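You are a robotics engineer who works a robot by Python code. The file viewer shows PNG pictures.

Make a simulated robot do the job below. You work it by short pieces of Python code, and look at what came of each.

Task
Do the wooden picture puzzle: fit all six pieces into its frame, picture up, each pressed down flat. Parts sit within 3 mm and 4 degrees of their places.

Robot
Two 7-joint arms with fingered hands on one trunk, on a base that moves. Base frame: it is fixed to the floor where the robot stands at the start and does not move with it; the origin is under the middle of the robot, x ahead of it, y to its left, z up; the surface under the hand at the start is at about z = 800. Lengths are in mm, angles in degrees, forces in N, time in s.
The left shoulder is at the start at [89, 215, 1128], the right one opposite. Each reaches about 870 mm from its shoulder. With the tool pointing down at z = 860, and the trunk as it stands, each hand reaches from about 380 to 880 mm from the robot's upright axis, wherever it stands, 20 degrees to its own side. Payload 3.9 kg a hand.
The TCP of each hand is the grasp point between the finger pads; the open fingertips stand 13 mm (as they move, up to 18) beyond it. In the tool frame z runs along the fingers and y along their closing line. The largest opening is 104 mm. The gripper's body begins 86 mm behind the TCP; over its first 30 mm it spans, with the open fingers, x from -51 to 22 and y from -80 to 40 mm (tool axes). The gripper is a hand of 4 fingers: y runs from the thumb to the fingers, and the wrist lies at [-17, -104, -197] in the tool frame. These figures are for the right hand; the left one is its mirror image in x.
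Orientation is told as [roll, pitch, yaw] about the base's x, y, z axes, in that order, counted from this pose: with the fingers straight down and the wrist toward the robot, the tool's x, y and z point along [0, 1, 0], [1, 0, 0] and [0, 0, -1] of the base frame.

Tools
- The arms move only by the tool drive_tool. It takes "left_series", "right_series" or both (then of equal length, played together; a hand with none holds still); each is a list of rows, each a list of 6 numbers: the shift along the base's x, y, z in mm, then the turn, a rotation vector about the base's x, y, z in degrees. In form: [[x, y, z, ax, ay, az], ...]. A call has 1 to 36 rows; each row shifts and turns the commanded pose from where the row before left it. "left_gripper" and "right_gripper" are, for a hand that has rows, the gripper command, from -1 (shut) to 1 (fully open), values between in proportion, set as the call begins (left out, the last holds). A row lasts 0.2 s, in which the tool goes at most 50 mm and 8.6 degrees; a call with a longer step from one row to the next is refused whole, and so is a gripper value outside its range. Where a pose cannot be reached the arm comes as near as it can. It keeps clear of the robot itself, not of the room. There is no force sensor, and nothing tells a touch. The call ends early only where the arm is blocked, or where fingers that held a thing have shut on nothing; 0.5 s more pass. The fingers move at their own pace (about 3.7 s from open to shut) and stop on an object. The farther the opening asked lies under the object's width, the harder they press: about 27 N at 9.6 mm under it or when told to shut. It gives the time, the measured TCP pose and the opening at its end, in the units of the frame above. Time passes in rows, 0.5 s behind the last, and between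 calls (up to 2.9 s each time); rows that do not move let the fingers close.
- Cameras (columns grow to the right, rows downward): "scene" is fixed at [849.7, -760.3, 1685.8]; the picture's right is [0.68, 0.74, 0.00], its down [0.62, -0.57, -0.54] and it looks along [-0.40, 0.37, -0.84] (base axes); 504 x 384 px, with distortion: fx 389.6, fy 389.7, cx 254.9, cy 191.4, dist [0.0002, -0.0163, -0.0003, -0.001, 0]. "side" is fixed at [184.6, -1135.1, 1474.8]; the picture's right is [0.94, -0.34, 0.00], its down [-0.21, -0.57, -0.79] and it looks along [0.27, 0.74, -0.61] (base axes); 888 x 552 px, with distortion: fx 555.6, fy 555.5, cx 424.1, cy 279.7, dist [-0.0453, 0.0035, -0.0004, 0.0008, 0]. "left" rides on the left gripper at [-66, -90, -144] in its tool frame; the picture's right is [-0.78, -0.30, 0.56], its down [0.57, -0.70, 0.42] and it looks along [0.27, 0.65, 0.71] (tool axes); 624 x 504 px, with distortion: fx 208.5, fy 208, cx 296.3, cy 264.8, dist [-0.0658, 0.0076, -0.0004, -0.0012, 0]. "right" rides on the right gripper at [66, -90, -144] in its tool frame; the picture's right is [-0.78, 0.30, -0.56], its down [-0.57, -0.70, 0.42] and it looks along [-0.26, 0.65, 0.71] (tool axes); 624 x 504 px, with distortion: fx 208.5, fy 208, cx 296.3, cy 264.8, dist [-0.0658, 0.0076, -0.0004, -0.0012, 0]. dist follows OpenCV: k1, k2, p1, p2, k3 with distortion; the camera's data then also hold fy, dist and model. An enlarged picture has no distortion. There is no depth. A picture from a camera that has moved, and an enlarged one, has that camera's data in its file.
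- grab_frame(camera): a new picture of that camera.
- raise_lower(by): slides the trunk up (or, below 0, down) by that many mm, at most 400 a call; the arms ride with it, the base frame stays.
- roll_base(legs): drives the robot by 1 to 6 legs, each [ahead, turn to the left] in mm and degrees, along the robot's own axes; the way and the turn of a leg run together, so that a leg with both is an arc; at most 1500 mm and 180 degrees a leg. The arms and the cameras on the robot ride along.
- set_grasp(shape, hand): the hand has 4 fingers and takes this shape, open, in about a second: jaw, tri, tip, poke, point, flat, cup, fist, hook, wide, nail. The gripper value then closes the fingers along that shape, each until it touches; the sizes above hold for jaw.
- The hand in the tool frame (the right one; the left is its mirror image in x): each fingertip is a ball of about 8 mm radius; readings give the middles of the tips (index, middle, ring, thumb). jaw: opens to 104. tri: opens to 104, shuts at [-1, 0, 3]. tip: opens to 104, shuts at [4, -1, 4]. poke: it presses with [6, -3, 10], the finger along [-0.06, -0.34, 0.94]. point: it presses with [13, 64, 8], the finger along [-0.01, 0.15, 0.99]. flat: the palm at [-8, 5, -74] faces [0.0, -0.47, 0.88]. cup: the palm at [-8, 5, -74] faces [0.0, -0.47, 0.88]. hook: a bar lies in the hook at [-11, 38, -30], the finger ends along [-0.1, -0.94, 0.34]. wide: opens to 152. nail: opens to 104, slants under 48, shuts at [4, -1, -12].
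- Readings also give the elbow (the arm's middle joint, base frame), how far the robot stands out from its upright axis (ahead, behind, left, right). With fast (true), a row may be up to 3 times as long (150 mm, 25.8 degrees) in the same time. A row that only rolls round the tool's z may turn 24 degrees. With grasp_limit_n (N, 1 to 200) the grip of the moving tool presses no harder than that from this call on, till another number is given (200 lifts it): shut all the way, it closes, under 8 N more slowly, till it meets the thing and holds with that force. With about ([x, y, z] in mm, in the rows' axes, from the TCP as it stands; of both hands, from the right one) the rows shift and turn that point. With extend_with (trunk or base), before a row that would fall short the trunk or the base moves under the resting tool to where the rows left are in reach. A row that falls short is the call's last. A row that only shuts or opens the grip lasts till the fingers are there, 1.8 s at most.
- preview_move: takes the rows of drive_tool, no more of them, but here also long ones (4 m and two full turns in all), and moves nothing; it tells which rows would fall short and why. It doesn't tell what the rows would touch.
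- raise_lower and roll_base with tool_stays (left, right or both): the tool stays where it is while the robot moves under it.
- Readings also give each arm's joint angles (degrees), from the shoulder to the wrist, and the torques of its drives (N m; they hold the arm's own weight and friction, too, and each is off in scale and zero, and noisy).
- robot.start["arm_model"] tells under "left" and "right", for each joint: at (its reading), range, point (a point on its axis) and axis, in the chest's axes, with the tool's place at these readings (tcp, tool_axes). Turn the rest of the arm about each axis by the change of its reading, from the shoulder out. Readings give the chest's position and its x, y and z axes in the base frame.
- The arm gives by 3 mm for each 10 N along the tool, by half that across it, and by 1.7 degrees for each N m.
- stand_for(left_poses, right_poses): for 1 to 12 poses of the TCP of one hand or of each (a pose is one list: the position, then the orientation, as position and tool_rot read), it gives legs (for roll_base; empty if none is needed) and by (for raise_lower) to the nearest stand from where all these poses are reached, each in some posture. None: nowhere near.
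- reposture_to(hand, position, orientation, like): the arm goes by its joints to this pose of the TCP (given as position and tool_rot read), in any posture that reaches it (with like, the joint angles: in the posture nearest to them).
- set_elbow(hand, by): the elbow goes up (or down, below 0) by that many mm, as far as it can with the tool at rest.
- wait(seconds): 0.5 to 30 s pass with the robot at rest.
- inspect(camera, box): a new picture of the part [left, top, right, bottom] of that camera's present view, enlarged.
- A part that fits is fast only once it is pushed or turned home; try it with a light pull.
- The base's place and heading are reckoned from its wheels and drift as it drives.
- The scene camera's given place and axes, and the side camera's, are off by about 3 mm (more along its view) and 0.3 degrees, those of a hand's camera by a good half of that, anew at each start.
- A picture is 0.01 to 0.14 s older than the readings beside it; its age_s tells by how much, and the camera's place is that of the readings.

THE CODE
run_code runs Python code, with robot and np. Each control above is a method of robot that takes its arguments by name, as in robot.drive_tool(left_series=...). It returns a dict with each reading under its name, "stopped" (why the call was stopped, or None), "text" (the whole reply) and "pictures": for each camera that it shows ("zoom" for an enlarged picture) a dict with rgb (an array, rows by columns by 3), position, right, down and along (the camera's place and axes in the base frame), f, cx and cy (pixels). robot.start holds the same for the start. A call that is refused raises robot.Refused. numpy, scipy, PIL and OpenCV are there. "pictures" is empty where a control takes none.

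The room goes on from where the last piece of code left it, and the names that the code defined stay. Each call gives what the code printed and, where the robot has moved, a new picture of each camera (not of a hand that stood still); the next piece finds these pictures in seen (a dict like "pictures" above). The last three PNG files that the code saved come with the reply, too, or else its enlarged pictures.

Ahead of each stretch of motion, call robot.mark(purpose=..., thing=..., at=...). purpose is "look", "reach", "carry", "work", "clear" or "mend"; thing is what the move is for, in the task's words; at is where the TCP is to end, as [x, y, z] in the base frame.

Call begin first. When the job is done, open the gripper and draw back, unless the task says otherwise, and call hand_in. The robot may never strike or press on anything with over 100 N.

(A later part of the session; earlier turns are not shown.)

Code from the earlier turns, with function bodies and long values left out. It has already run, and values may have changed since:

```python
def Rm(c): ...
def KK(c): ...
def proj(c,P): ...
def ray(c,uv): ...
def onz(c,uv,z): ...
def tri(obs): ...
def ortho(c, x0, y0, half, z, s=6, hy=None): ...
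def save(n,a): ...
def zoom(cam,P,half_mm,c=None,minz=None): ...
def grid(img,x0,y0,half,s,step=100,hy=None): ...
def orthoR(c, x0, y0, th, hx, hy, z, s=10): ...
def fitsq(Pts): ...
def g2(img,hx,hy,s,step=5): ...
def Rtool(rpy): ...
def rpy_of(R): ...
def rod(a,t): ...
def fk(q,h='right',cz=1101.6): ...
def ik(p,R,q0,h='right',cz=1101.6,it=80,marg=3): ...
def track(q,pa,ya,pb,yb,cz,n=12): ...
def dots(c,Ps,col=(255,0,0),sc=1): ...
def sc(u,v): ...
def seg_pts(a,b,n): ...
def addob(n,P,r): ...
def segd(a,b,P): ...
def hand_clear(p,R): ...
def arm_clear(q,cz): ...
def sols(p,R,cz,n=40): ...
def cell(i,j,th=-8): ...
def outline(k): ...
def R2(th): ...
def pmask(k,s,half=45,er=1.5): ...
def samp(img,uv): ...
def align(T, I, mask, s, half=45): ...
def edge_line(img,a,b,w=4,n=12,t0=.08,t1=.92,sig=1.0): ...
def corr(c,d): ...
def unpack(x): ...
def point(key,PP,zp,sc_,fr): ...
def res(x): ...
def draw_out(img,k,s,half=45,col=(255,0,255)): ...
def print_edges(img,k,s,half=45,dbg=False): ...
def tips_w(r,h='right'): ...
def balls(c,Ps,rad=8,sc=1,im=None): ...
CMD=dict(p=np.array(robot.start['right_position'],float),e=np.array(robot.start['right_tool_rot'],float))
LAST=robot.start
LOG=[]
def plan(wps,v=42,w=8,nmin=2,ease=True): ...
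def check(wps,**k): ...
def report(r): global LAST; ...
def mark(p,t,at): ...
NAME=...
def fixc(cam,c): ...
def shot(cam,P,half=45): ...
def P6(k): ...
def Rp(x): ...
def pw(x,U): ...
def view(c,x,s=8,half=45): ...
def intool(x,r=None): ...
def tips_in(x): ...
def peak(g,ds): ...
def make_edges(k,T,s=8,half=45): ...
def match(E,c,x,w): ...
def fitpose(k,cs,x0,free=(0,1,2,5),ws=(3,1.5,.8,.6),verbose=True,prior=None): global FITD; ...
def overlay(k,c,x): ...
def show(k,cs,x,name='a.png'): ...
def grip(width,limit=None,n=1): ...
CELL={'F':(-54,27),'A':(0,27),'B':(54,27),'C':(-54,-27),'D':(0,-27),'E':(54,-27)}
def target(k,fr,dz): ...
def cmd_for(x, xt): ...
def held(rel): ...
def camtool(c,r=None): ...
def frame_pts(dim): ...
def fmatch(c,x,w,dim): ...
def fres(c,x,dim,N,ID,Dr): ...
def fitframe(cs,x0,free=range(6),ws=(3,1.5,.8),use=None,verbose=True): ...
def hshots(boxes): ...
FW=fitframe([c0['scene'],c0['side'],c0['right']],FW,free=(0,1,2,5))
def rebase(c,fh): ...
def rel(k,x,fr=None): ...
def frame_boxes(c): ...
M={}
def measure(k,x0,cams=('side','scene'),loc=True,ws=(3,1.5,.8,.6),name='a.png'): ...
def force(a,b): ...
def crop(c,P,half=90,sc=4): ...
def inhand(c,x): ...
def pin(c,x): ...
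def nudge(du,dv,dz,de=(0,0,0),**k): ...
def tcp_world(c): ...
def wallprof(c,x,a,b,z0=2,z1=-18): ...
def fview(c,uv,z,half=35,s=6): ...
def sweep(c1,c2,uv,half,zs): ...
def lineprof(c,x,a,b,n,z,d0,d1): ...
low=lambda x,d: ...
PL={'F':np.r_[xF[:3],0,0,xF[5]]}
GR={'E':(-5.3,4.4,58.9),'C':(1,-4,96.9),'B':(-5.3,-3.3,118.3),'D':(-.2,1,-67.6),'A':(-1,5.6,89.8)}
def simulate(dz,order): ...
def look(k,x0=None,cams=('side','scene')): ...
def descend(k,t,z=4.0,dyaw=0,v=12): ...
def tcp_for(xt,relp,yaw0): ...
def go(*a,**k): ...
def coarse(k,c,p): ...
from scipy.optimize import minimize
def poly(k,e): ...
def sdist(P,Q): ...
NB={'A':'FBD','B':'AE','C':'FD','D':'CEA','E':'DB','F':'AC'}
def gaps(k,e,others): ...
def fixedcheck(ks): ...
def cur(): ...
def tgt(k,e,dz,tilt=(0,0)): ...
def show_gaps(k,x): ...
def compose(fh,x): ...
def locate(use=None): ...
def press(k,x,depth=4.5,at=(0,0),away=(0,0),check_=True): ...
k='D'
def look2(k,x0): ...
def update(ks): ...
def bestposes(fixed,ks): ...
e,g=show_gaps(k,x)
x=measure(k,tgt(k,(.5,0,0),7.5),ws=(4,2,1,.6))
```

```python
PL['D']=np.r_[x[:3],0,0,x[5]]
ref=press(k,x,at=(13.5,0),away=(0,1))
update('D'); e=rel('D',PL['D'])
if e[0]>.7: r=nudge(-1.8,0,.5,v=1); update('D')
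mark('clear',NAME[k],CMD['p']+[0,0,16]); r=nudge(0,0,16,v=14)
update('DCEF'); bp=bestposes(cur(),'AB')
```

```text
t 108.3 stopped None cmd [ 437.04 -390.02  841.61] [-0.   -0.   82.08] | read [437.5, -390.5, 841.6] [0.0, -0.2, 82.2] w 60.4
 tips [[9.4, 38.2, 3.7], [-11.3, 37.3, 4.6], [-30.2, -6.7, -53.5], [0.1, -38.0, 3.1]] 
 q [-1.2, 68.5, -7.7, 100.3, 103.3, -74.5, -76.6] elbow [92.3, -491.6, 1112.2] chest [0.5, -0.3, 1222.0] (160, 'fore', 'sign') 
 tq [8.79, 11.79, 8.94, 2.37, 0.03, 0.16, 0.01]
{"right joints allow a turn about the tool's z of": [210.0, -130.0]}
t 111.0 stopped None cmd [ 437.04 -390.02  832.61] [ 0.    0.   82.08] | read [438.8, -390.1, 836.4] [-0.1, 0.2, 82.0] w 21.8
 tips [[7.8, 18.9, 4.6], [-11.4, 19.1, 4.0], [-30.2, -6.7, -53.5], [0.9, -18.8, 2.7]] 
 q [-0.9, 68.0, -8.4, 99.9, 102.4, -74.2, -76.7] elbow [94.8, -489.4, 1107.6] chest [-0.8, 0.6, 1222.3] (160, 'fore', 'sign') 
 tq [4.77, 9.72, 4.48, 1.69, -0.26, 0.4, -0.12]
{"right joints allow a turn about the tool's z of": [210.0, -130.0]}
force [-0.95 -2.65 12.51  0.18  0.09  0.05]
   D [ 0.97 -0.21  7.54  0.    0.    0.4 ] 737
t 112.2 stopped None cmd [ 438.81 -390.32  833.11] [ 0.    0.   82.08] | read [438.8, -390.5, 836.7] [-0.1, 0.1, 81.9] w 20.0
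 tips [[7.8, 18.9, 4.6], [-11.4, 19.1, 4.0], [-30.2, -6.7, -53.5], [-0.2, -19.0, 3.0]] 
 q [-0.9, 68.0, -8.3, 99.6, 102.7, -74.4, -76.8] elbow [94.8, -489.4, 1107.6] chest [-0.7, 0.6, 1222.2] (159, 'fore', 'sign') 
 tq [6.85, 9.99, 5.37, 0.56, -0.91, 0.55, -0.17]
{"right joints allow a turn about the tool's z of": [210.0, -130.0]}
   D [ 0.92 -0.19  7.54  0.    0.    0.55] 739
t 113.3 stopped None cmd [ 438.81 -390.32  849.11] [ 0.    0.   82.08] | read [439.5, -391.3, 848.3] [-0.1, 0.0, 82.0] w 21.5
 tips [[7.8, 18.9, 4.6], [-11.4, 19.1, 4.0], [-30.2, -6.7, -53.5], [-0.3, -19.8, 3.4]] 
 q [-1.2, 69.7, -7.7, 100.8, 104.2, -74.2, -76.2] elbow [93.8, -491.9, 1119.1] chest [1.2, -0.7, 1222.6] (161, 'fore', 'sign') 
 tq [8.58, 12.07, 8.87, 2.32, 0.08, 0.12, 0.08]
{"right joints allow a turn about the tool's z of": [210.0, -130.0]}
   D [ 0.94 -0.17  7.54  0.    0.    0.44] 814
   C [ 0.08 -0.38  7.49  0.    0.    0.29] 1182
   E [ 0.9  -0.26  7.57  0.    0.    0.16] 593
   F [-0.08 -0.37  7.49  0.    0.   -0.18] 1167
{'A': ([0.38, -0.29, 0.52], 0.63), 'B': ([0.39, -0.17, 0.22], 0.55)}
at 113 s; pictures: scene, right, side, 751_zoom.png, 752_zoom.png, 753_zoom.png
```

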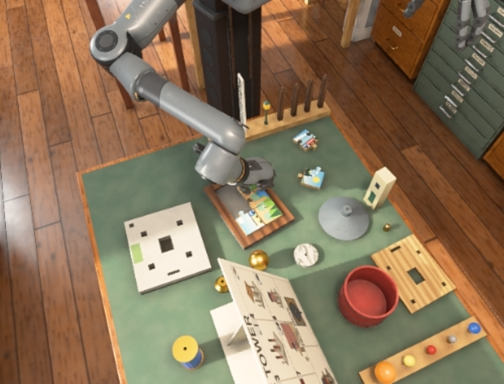

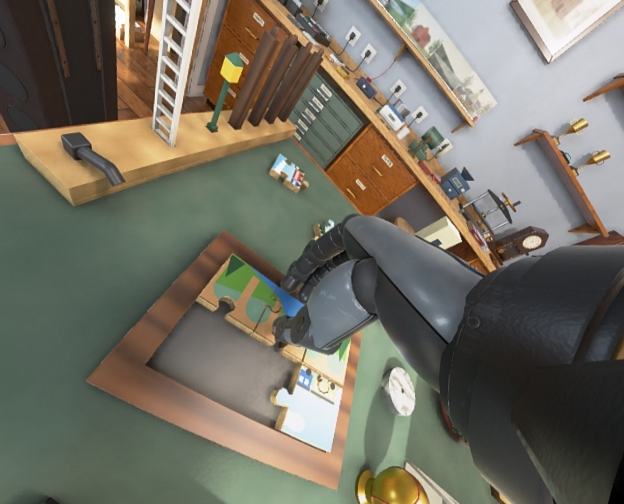

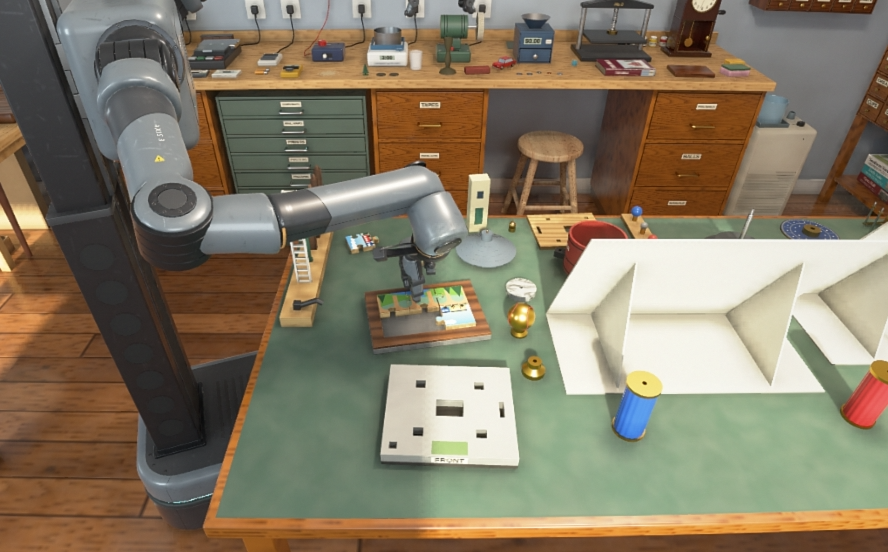

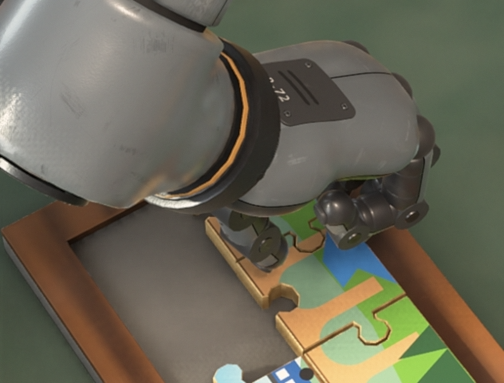

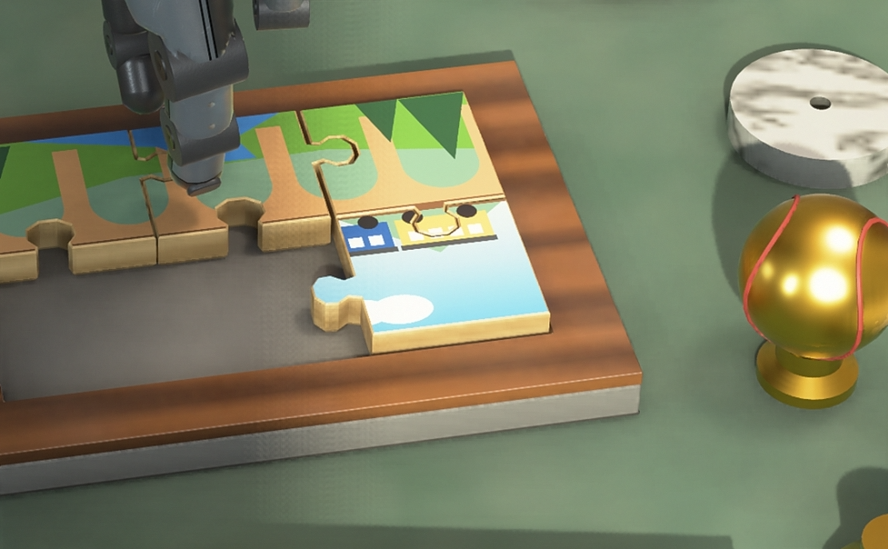

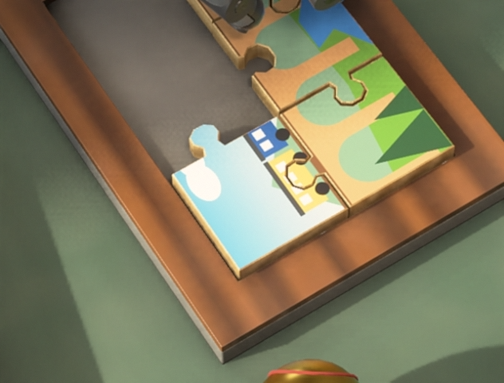

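```python
k='A'; GR['A']=(-1.0,6.3,91.3)
g=np.r_[pw(P6(k),GR[k][:2])[0][:2]+[-3.3,.8],813.5,0,0,GR[k][2]]
W=[[432,-330,866,0,0,84],g+[14,-25,44,0,0,-1],g+[0,0,24,0,0,0]]
def swivel(q,dz):
    cz=LAST['chest position'][2]; p,R,pts,ax=fk(q,cz=cz); z0=pts[3][2]; q=np.array(q,float)
    for _ in range(200):
        tp,tR,pts,ax=fk(q,cz=cz)
        if (pts[3][2]-z0-dz)*np.sign(dz)>=0: break
        n=np.linalg.svd(np.vstack([np.cross(ax,tp-pts).T,200*ax.T]))[2][-1]
        if (fk(q+n,cz=cz)[2][3][2]-pts[3][2])*dz<0: n=-n
        q,_e=ik(p,R,q+n,cz=cz)
    return q
def simpath(q,wps):
    rows,Y=plan(wps,v=20,w=5); cz=LAST['chest position'][2]; hc=[];ac=[];es=[]
    for y in Y[1:]:
        q,e=ik(y[:3],Rtool(y[3:]),q,cz=cz); hc.append(hand_clear(y[:3],Rtool(y[3:]))); ac.append(arm_clear(q,cz)); es.append(e)
    print('  ',min(hc),min(ac),round(max(es),1),q.round(),fk(q,cz=cz)[2][3].round()); return q
pa=np.r_[pw(target('A',FW,0),(0,6))[0][:2],832,0,6,171]; gb=np.r_[pw(P6('B'),(4.1,-6))[0][:2],813,0,0,28.3]; pb=np.r_[pw(target('B',FW,0),(4.1,-6))[0][:2],832,0,4,-99.7]; up=np.array([0,0,35,0,0,0])
for dz in (0.01,50,90):
    print(dz); q=swivel(LAST['right_joint angles'],dz); print(q.round())
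    simpath(q,W+[g]); simpath(q,W+[g,g+up,pa+up,pa]); simpath(q,W+[g,g+up,pa+up,pa,pa+up,gb+up,gb]); simpath(q,W+[g,g+up,pa+up,pa,pa+up,gb+up,gb,gb+up,pb+up,pb])
```

```text
0.01
[ -1.  70.  -8. 101. 105. -74. -76.]
   (33, 'cam', 'ladder') (17, 'fore', 'ladder') 0.2 [  8.  58. -34. 124.  77. -63. -49.] [ 127. -456. 1060.]
   (32, 'cam', 'ladder') (17, 'fore', 'ladder') 0.2 [  26.   67.  -37.   88.   86. -107. -151.] [ 189. -472. 1127.]
   (22, 'fing', 'cone') (17, 'fore', 'ladder') 0.3 [  2.  56. -30. 117.  39. -49.  14.] [ 105. -453. 1050.]
   (26, 'fing', 'cone') (-17, 'fore', 'ladder') 0.3 [  -6.    8.    5.  112.  -26. -107.   86.] [  66. -263.  935.]
50
[  5.  81. -21. 100. 116. -65. -80.]
   (33, 'cam', 'ladder') (29, 'fore', 'ladder') 0.2 [ 15.  66. -44. 125.  82. -55. -48.] [ 150. -473. 1098.]
   (32, 'cam', 'ladder') (29, 'fore', 'ladder') 0.2 [  31.   71.  -45.   88.   90. -103. -151.] [ 195. -476. 1147.]
   (22, 'fing', 'cone') (29, 'fore', 'ladder') 0.3 [  8.  66. -40. 117.  39. -41.  24.] [ 126. -476. 1093.]
   (26, 'fing', 'cone') (22, 'fore', 'ladder') 0.3 [  -9.   57.  -19.  121.   23. -108.  130.] [  61. -460. 1057.]
90
[ 16.  89. -38. 100. 125. -58. -84.]
   (33, 'cam', 'ladder') (39, 'fore', 'ladder') 0.3 [ 25.  72. -55. 126.  86. -47. -47.] [ 173. -481. 1135.]
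   (32, 'cam', 'ladder') (39, 'fore', 'ladder') 0.2 [  36.   74.  -54.   88.   95.  -99. -152.] [ 202. -479. 1167.]
   (22, 'fing', 'cone') (39, 'fore', 'ladder') 0.2 [ 17.  73. -52. 117.  37. -35.  34.] [ 146. -488. 1129.]
   (26, 'fing', 'cone') (36, 'fore', 'ladder') 0.3 [  -7.   63.  -22.  122.   28. -105.  135.] [  68. -475. 1080.]
at 113 s; pictures: none, as the robot has not moved
```

```python
a=robot.grab_frame(camera='side')['pictures']['side']['rgb']; b=robot.grab_frame(camera='scene')['pictures']['scene']['rgb']
save('a.png',np.hstack([a,np.pad(b,((0,552-384),(0,0),(0,0)))]))
s=shot('side',FW[:3],110); save('b.png',s['rgb'])
```

```text
at 113 s; pictures: a.png, b.png
```

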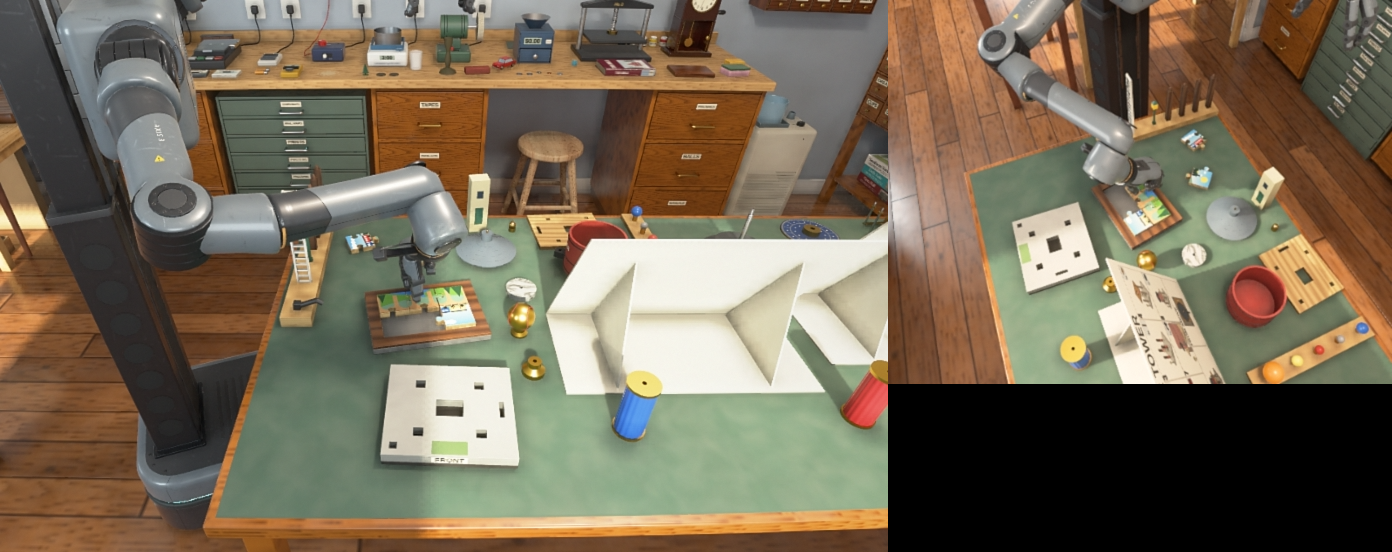

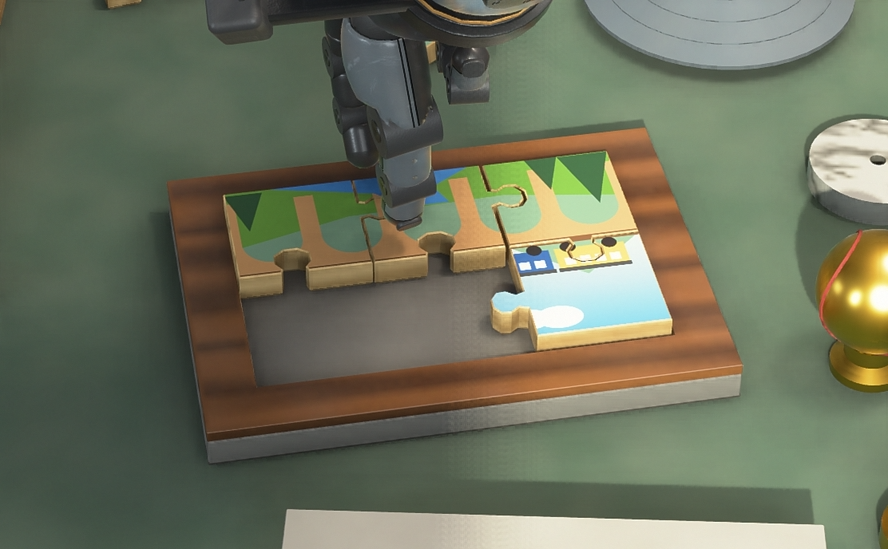

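```python
mark('reach',NAME['A'],g)
r=robot.set_elbow(hand='right',by=90); report(r)
check(W)
q=np.array(LAST['right_joint angles']); q=simpath(q,W+[g])
```

```text
t 114.5 stopped None cmd [ 438.81 -390.32  849.11] [ 0.    0.   82.08] | read [439.6, -391.5, 848.4] [-0.1, 0.0, 82.0] w 21.4
 tips [[7.8, 18.9, 4.6], [-11.4, 19.1, 4.0], [-30.2, -6.7, -53.5], [-0.3, -19.8, 3.4]] 
 q [15.5, 88.2, -36.4, 100.2, 124.6, -58.7, -83.9] elbow [128.3, -507.3, 1206.9] chest [1.1, -0.6, 1222.6] (160, 'fore', 'sign') 
 tq [9.1, 12.3, 8.98, -0.06, 0.13, -0.04, 0.07]
9 rows; hand (32, 'cam', 'ladder') arm (47, 'fore', 'ladder') ik 0.3 q [ 25.  74. -52. 128.  88. -48. -45.] elbow [ 171. -486. 1146.]
every row is in reach
right fingertips at the last pose, as now bent (base frame): [[383.0, -129.0, 833.0], [402.0, -129.0, 833.0], [421.0, -154.0, 891.0], [392.0, -168.0, 834.0]]
   (33, 'cam', 'ladder') (38, 'fore', 'ladder') 0.3 [ 24.  71. -54. 126.  86. -47. -47.] [ 171. -481. 1132.]
at 115 s; pictures: scene, side
```

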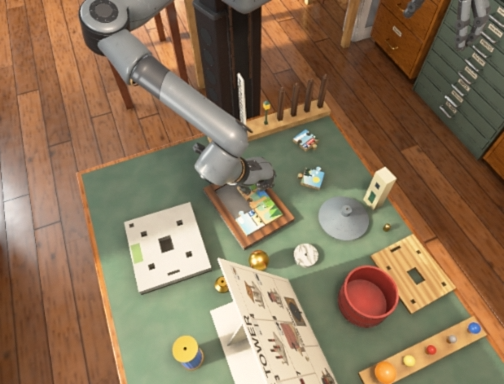

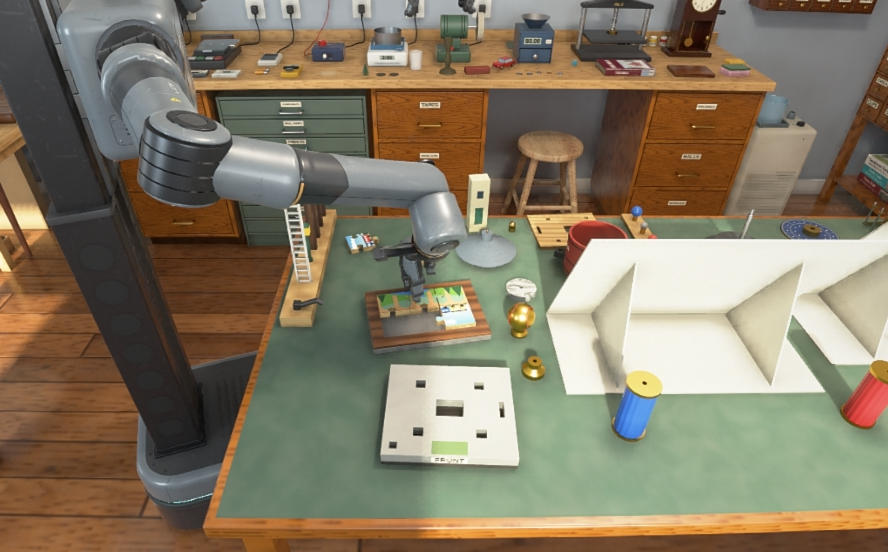

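```python
r=go(W,width=65,v=36)
t=look('A',P6('A')+[-3,0,1.5,0,0,0]); print(t)
```

```text
t 117.1 stopped None cmd [ 391.08 -147.68  837.5 ] [ 0.   0.  91.3] | read [390.1, -148.0, 836.8] [0.0, 0.1, 91.3] w 66.1
 tips [[9.6, 40.0, 4.2], [-11.3, 40.2, 4.2], [-30.2, -6.7, -53.5], [0.0, -40.9, 3.3]] 
 q [24.6, 73.4, -51.6, 128.6, 87.2, -49.0, -44.5] elbow [171.1, -488.0, 1140.7] chest [1.0, -0.5, 1222.2] (45, 'fore', 'ladder') 
 tq [10.05, 6.65, 7.53, 2.82, -0.38, 0.43, 0.05]
{"right joints allow a turn about the tool's z of": [170.0, -220.0]}
A ['right'] [ 398.21 -147.98  809.72    0.06   -0.1    89.79] med [0.016] n [366]
 piece in tool [-6.99 -0.61 27.31  0.15 -0.33 -1.5 ]
 tips in piece [[40.3, 17.7, 22.8], [41.0, -3.2, 22.9], [-40.3, 6.0, 24.2]] tcp [ 0.58  7.07 27.29]
[ 0.58  7.07 27.29]
at 117 s; pictures: scene, right, side
```

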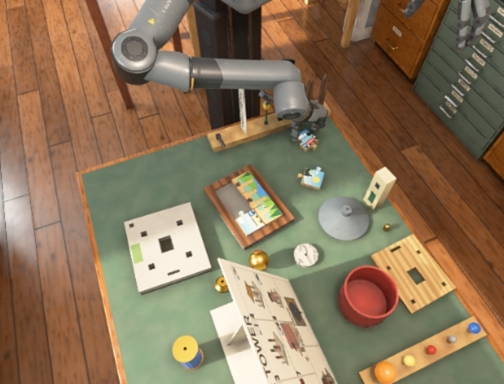

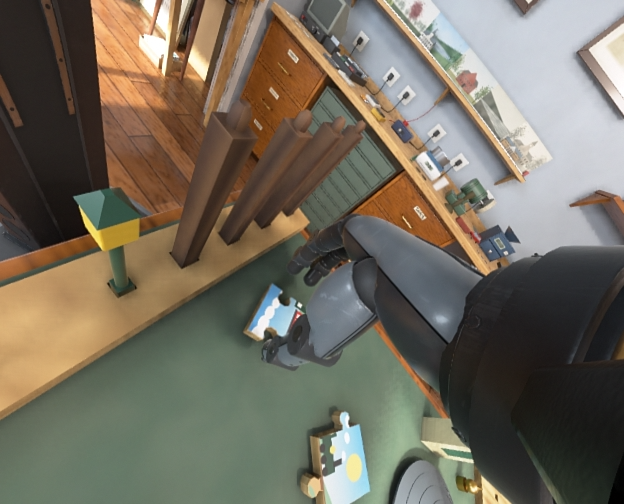

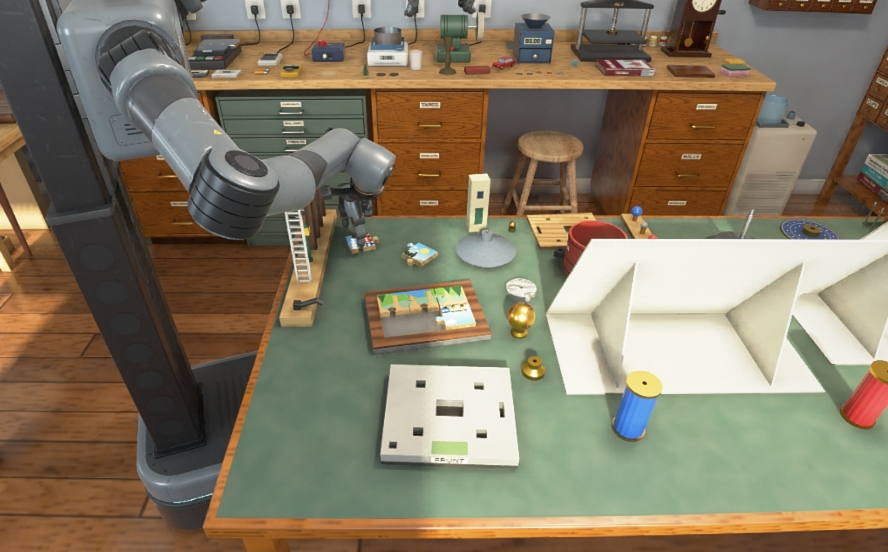

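View /workdir/runs/start0/a.png

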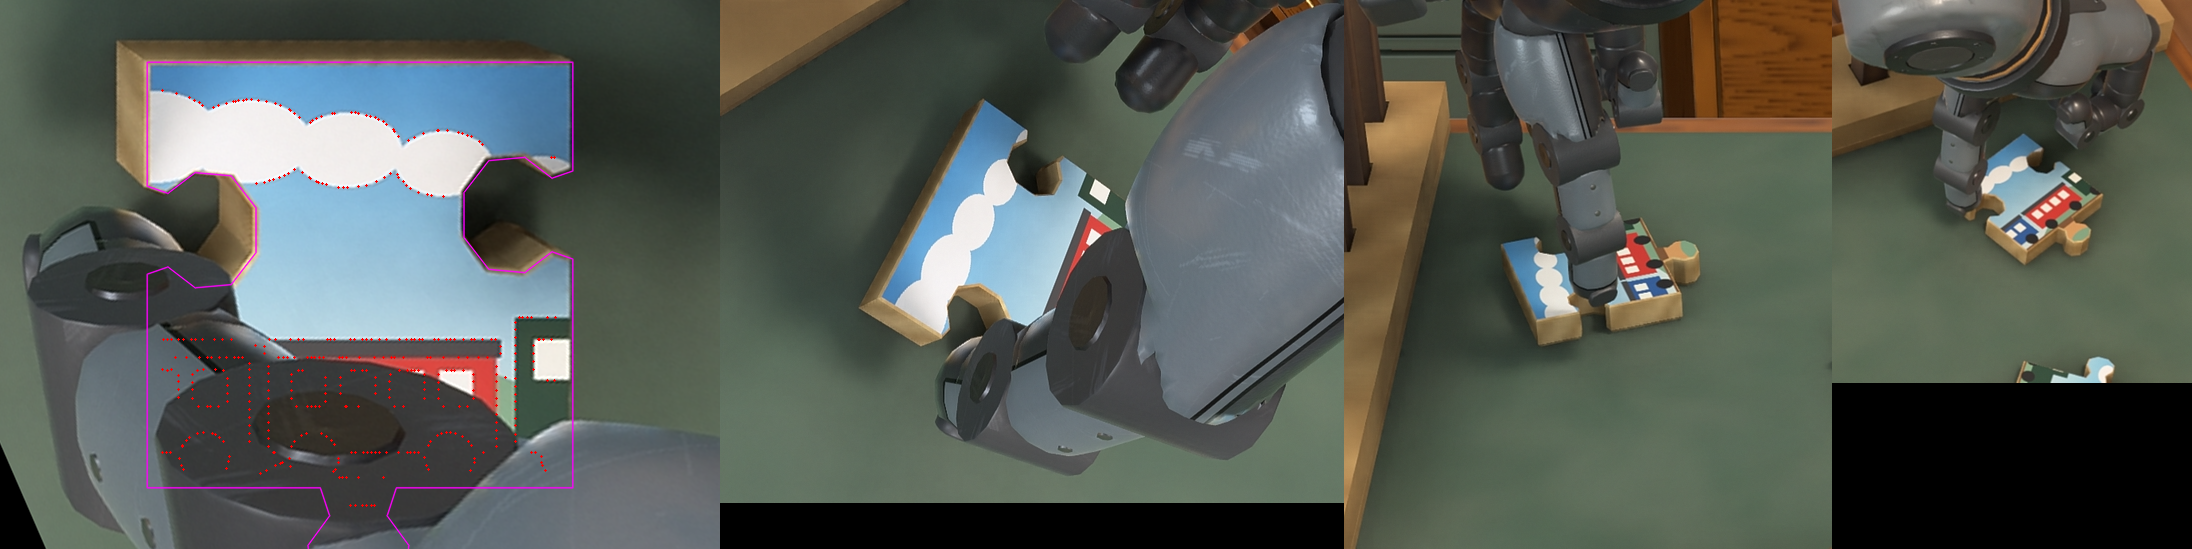

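```python
import cv2
def drawgrip(k,tips,S=8):
    im=np.full((760,860,3),255,np.uint8); f=lambda P:(np.array(P)[...,:2]*[S,-S]+[430,380]).round().astype(np.int32)
    P=poly(k,np.zeros(3))-CELL[k]; cv2.polylines(im,[f(P)],True,(0,0,0),1)
    for n in NB[k]:
        Q=poly(n,np.zeros(3))-CELL[k]; cv2.polylines(im,[f(Q)],True,(160,160,160),1)
    for t in tips: cv2.circle(im,tuple(int(a) for a in f(t)),int(8*S),(255,0,0),1)
    return im
save('b.png',drawgrip('A',[[38.7,17,0],[39.4,-4,0],[-41.9,5.2,0]]))
P=poly('A',np.zeros(3))-CELL['A']
for s in (-1,1):
    m=(np.abs(P[:,0]*s-25.5)<1.05)&(np.abs(P[:,1])<20); print(s,P[m].round(1).tolist())
```

```text
-1 []
1 []
at 117 s; pictures: b.png
```

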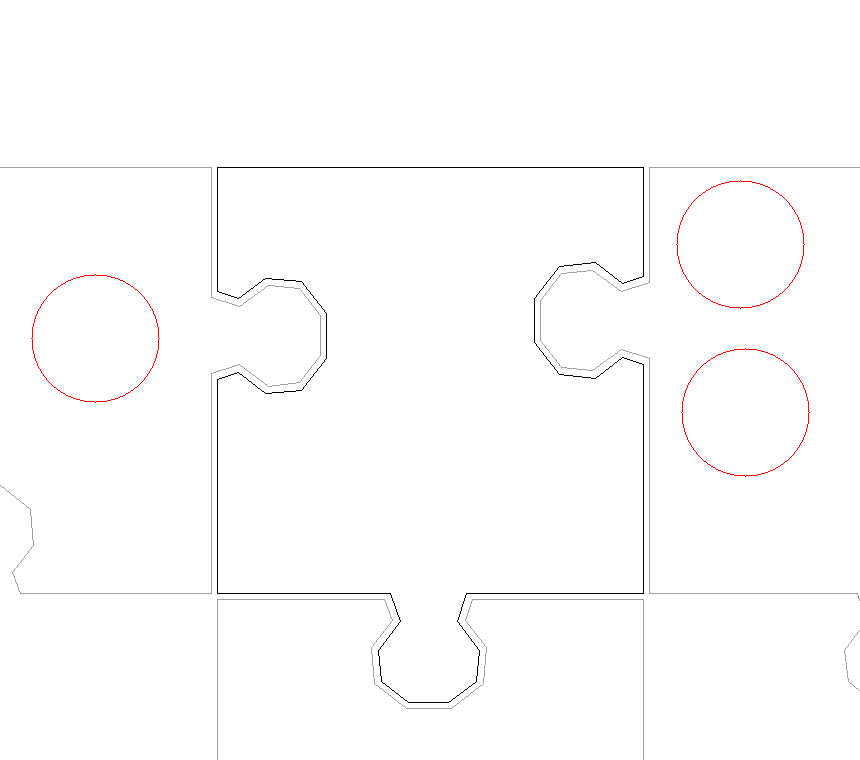

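```python
r=descend('A',t,z=2.7)
t=look('A',M['x']); print(t)
```

```text
t 118.4 stopped None cmd [ 391.85 -149.27  812.91] [ 0.   0.  91.3] | read [391.7, -148.7, 812.7] [-0.1, 0.1, 91.4] w 65.9
 tips [[9.6, 40.0, 4.2], [-11.3, 40.2, 4.2], [-30.2, -6.7, -53.5], [0.0, -40.9, 3.3]] 
 q [23.7, 71.0, -53.4, 125.4, 85.5, -47.9, -46.7] elbow [173.5, -482.5, 1132.2] chest [1.0, -0.5, 1222.3] (38, 'fore', 'ladder') 
 tq [8.87, 7.36, 7.84, 2.66, -0.21, 0.44, 0.03]
{"right joints allow a turn about the tool's z of": [170.0, -220.0]}
A ['right'] [ 398.52 -146.92  810.34    0.36   -0.58   89.93] med [0.017] n [200]
 piece in tool [-6.29  1.22  3.48  0.42 -0.62 -1.48]
 tips in piece [[38.3, 16.9, -1.3], [39.1, -4.0, -1.1], [-42.3, 5.2, 0.6]] tcp [-1.34  6.28  3.45]
[-1.34  6.28  3.45]
at 118 s; pictures: scene, right, side
```

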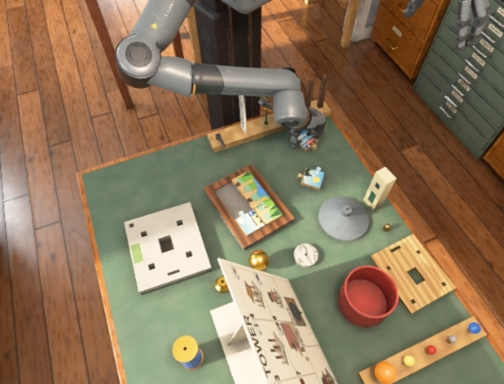

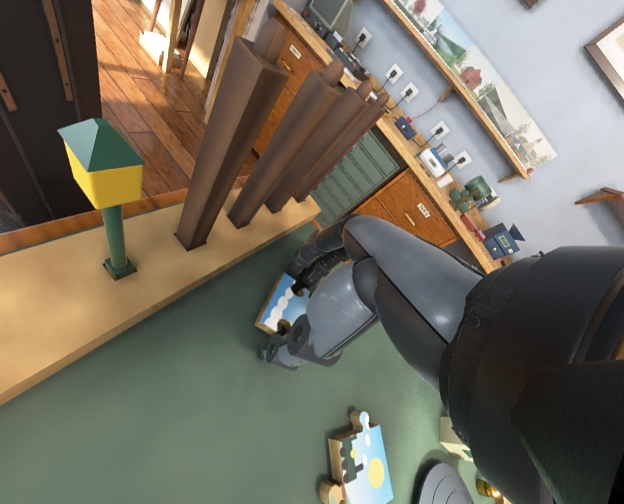

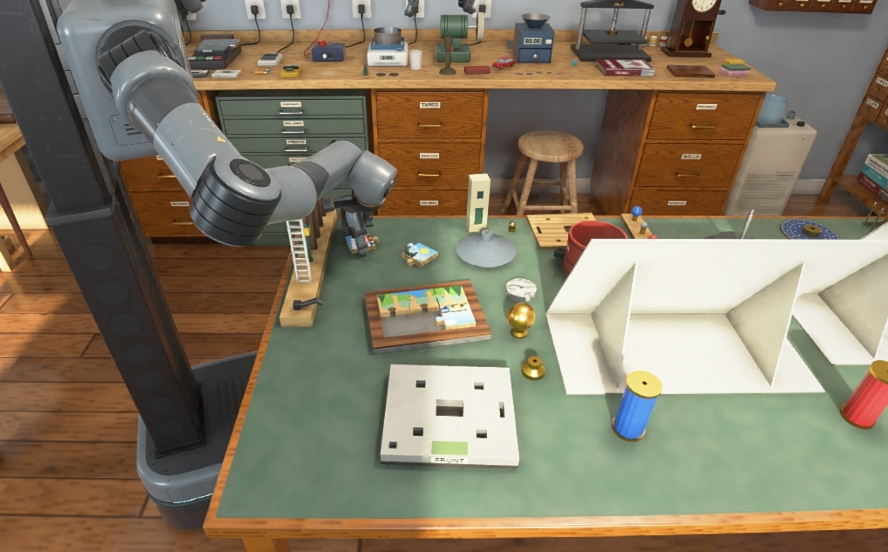

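```python
c=np.r_[CMD['p']+[0,0,-1.1],CMD['e']]
r=go([c],width=0,limit=8,post=6,nmin=1,ease=False)
t=look2('A',M['x']); print(t)
```

```text
t 120.2 stopped None cmd [ 391.85 -149.27  811.81] [ 0.   0.  91.3] | read [391.8, -148.2, 812.8] [-0.1, -0.2, 91.3] w 50.7
 tips [[10.1, 31.8, 3.4], [-11.4, 30.2, 4.3], [-30.2, -6.7, -53.5], [-0.2, -37.0, 4.0]] 
 q [23.6, 71.0, -53.2, 125.3, 85.9, -47.7, -47.0] elbow [173.5, -482.5, 1132.2] chest [0.4, 1.0, 1222.1] (38, 'fore', 'ladder') 
 tq [7.32, 7.73, 6.22, 1.64, -0.6, -0.18, -0.07]
{"right joints allow a turn about the tool's z of": [170.0, -220.0]}
A ['right'] [ 397.96 -150.43  810.21    0.15   -0.43   89.35] med [0.019] n [202]
 piece in tool [-5.91 -0.68  3.69  0.27 -0.33 -2.02]
 tips in piece [[31.9, 17.1, 0.0], [31.1, -4.4, -0.8], [-36.5, 4.4, -0.1]] tcp [0.49 5.95 3.65]
[0.49 5.95 3.65]
at 120 s; pictures: scene, right, side
```

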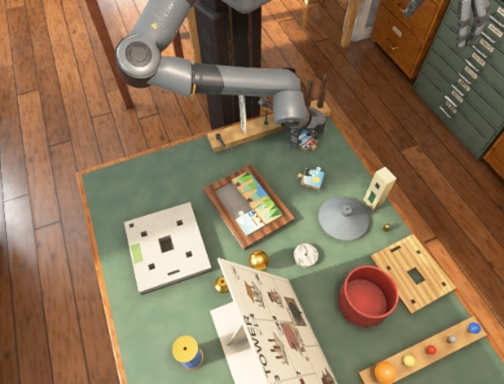

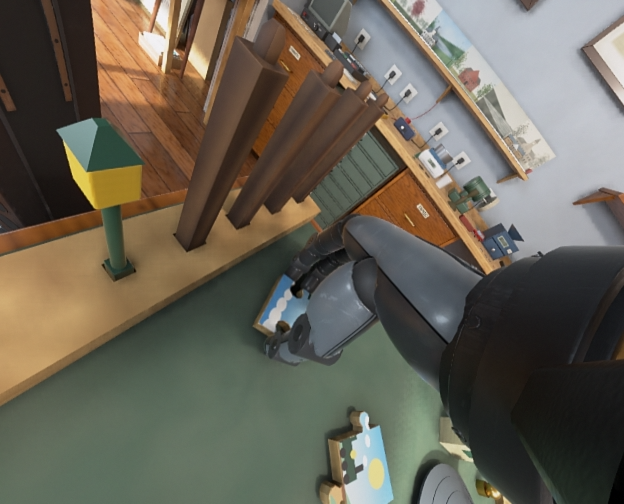

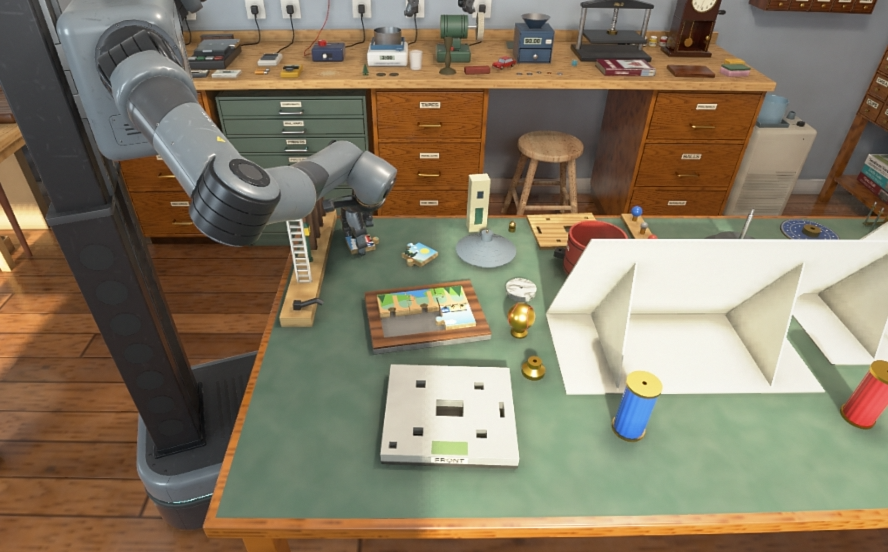

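View /workdir/runs/start0/a.png

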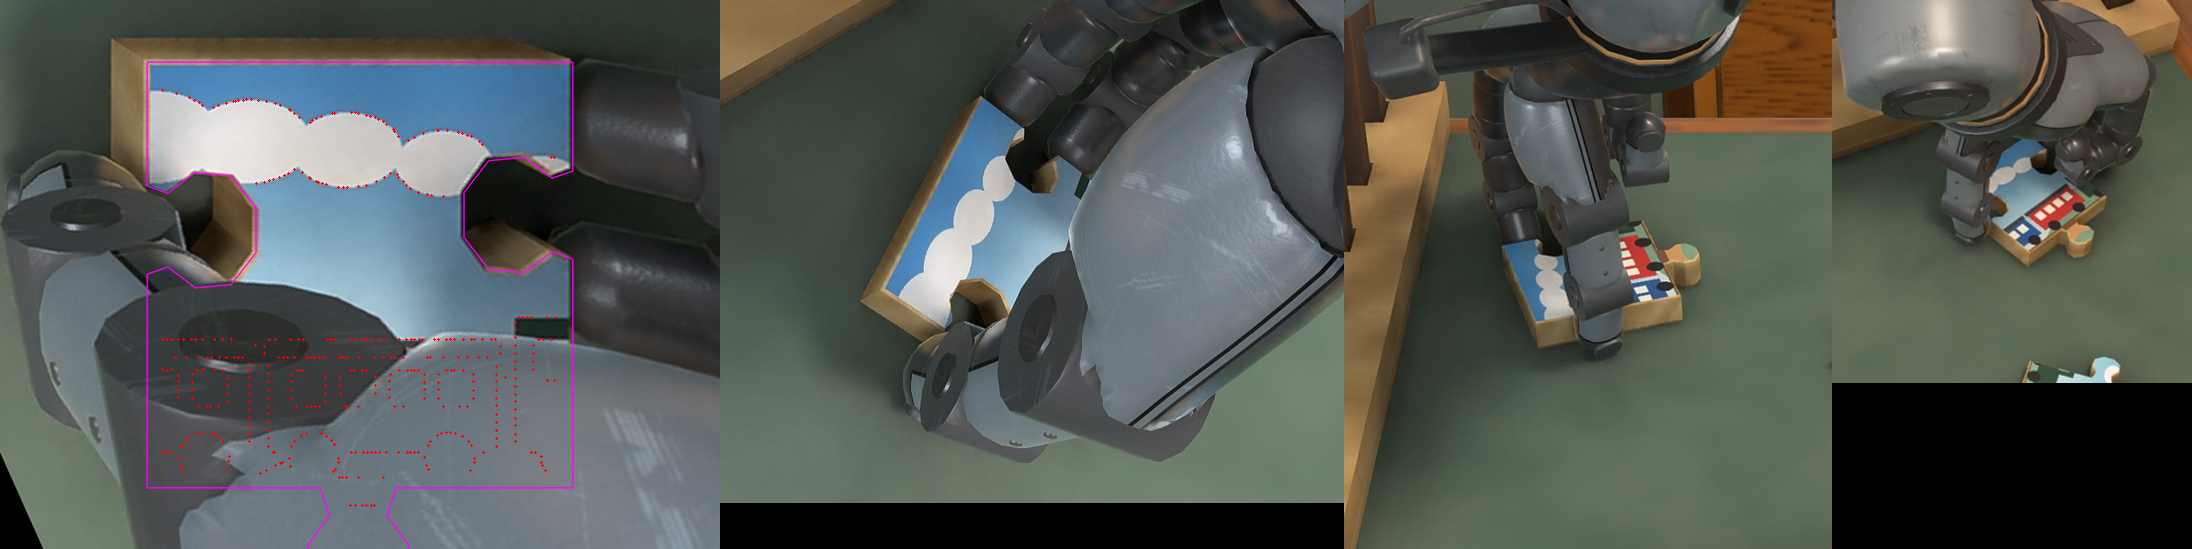

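```python
print(force(LOG[-2][1],LOG[-1][1]))
mark('carry',NAME['A'],pa)
r=go([np.r_[CMD['p']+[0,0,11],CMD['e']]],v=5)
t=look('A',M['x']+[0,0,9.5,0,0,0]); print(t)
```

```text
[ 0.43  0.43  4.53  0.37  0.12 -0.01]
t 121.7 stopped None cmd [ 391.85 -149.27  822.81] [ 0.   0.  91.3] | read [391.8, -150.5, 823.2] [-0.1, 0.1, 91.3] w 45.5
 tips [[8.5, 28.1, 4.0], [-11.3, 27.8, 2.5], [-30.1, -7.0, -61.1], [-0.4, -34.6, 2.9]] 
 q [23.9, 72.2, -52.4, 126.7, 86.3, -48.4, -46.1] elbow [170.8, -485.6, 1135.6] chest [0.8, 0.6, 1222.1] (41, 'fore', 'ladder') 
 tq [9.49, 6.64, 7.76, 3.0, -0.29, 0.49, 0.05]
{"right joints allow a turn about the tool's z of": [170.0, -220.0]}
A ['right'] [ 396.59 -152.38  819.21    1.68   -0.35   89.68] med [0.02] n [206]
 piece in tool [-5.95 -1.43  3.42  1.86 -0.48 -1.7 ]
 tips in piece [[29.1, 15.3, -1.3], [29.4, -4.5, 0.8], [-33.3, 4.6, 0.6]] tcp [1.28 6.09 3.21]
[1.28 6.09 3.21]
at 122 s; pictures: scene, right, side
```

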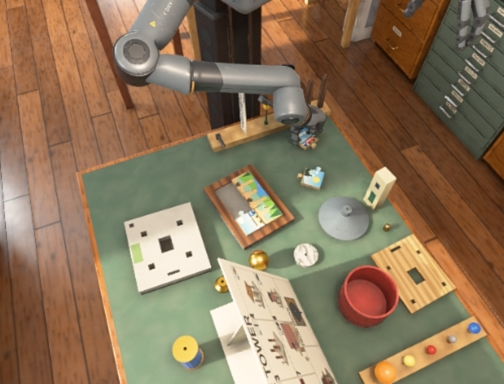

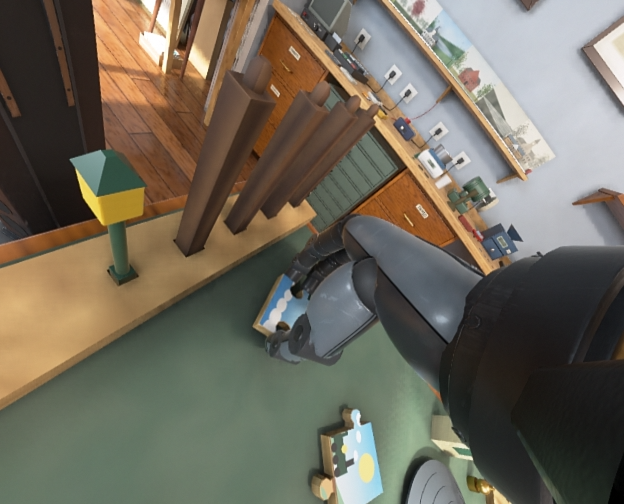

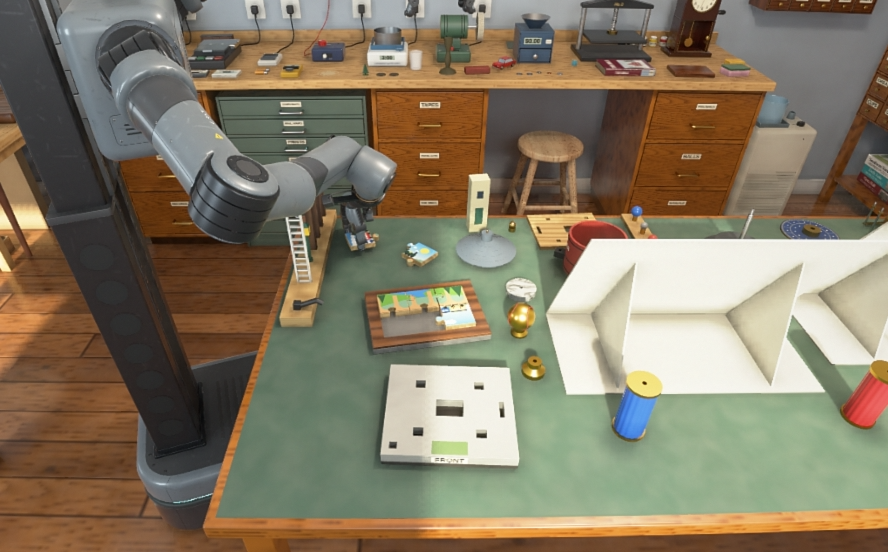

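View /workdir/runs/start0/a.png

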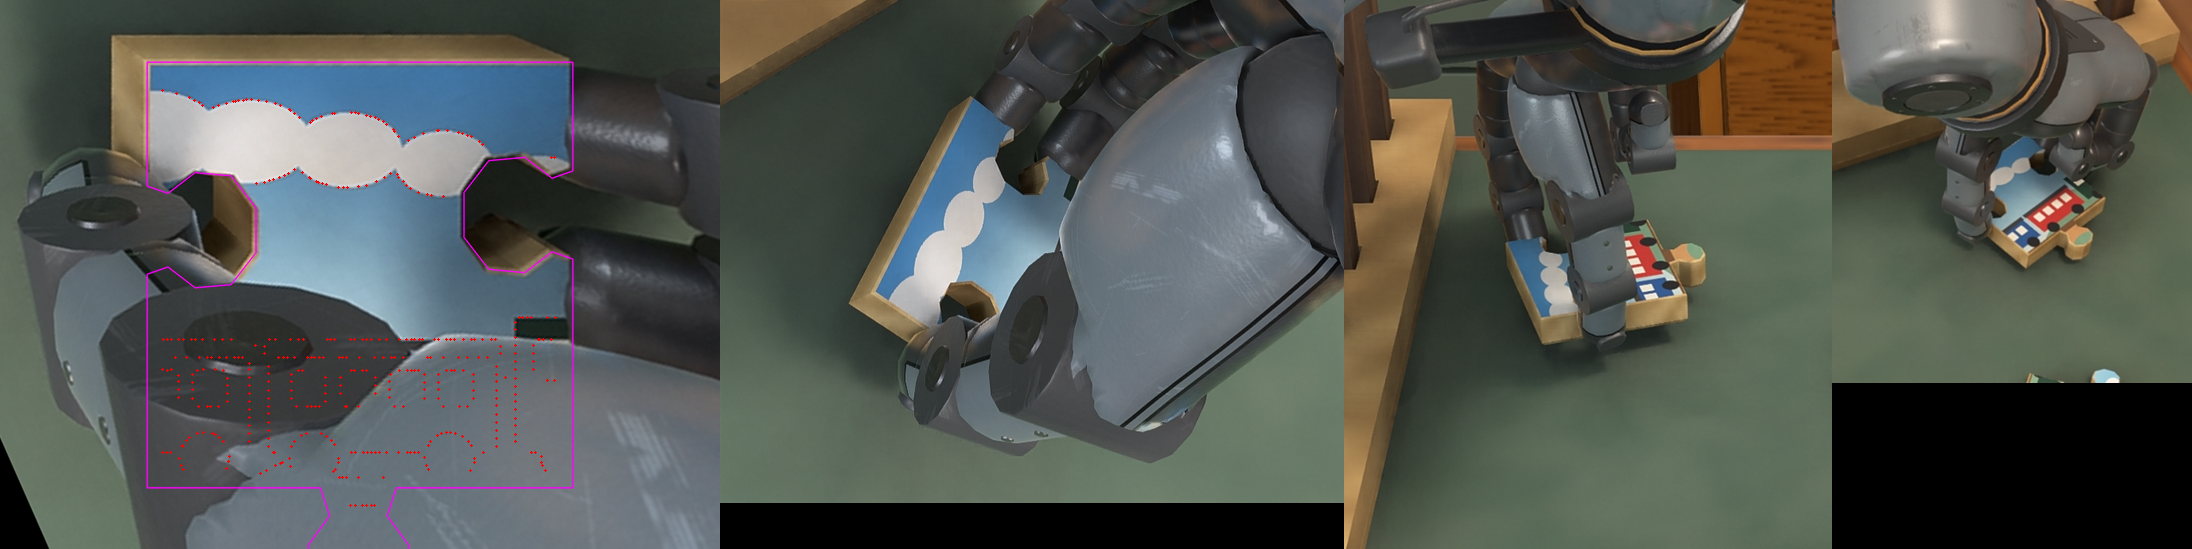

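```python
r=robot.wait(seconds=0.8); report(r)
t=look('A',M['x']); print(t)
al=bestposes(cur(),'AB')
xt=tgt('A',al['A']+[0.9,0,0],24,tilt=(0,6)); c=tcp_for(xt,M['rel'],171); print(xt,c)
```

```text
t 122.5 stopped None cmd [ 391.85 -149.27  822.81] [ 0.   0.  91.3] | read [391.9, -150.5, 823.0] [-0.1, 0.1, 91.3] w 45.5
 tips [[8.5, 28.1, 4.0], [-11.3, 27.8, 2.5], [-30.4, -5.4, -64.4], [-0.4, -34.6, 2.9]] 
 q [23.9, 72.2, -52.4, 126.7, 86.4, -48.4, -46.1] elbow [170.8, -485.6, 1135.6] chest [0.9, 0.5, 1222.1] (41, 'fore', 'ladder') 
 tq [9.69, 6.78, 8.25, 3.05, -0.23, 0.59, 0.06]
A ['right'] [ 396.68 -152.39  819.09    1.78   -0.33   89.66] med [0.019] n [205]
 piece in tool [-5.91 -1.48  3.3   1.93 -0.45 -1.71]
 tips in piece [[29.1, 15.2, -1.4], [29.4, -4.5, 0.7], [-33.3, 4.5, 0.5]] tcp [1.32 6.06 3.09]
[1.32 6.06 3.09]
{'A': ([0.38, -0.29, 0.52], 0.63), 'B': ([0.39, -0.17, 0.22], 0.55)}
[ 444.32 -446.23  837.57    0.      6.    170.8 ] [ 441.73 -451.96  840.5    -1.74    6.5   172.51]
at 122 s; pictures: scene, side
```

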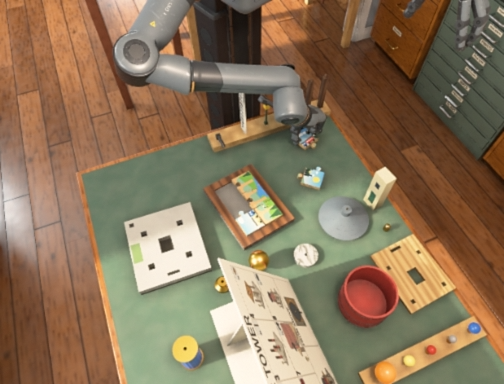

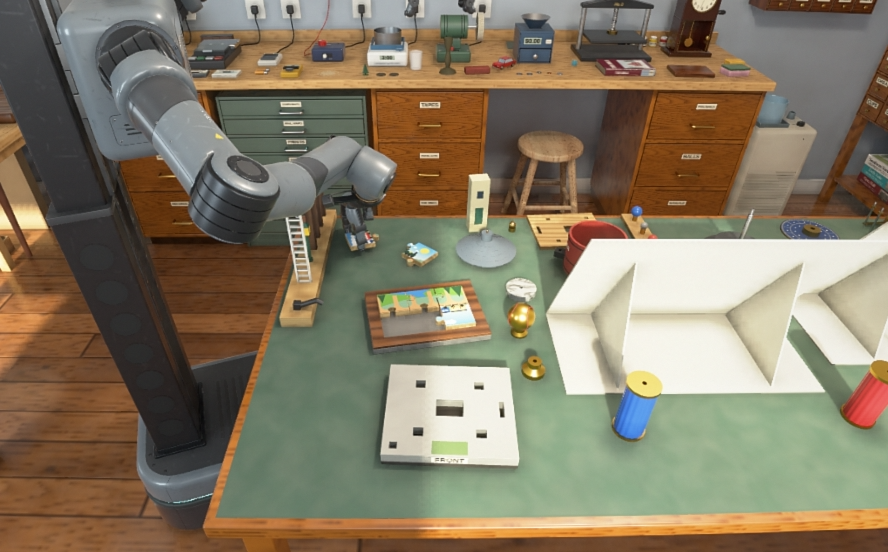

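```python
c=tcp_for(xt,M['rel'],171)+[-4.6,-2.5,2,0,0,0]
W=[[398,-165,846,0,0,92],[425,-265,864,0,1,112],[438,-400,864,-1,4.5,155],c+[0,3,10,0,0,-2],c]
check(W,v=32)
q=simpath(np.array(LAST['right_joint angles']),W+[c-[0,0,9,0,0,0]])
```

```text
14 rows; hand (35, 'cam', 'ladder') arm (50, 'fore', 'ladder') ik 0.1 q [  34.   77.  -50.   91.   96.  -99. -153.] elbow [ 190. -485. 1173.]
every row is in reach
right fingertips at the last pose, as now bent (base frame): [[409.0, -460.0, 835.0], [411.0, -440.0, 836.0], [438.0, -427.0, 907.0], [472.0, -459.0, 843.0]]
   (34, 'cam', 'ladder') (47, 'fore', 'ladder') 0.2 [  33.   76.  -51.   90.   95.  -98. -154.] [ 191. -484. 1168.]
at 122 s; pictures: scene, side
```

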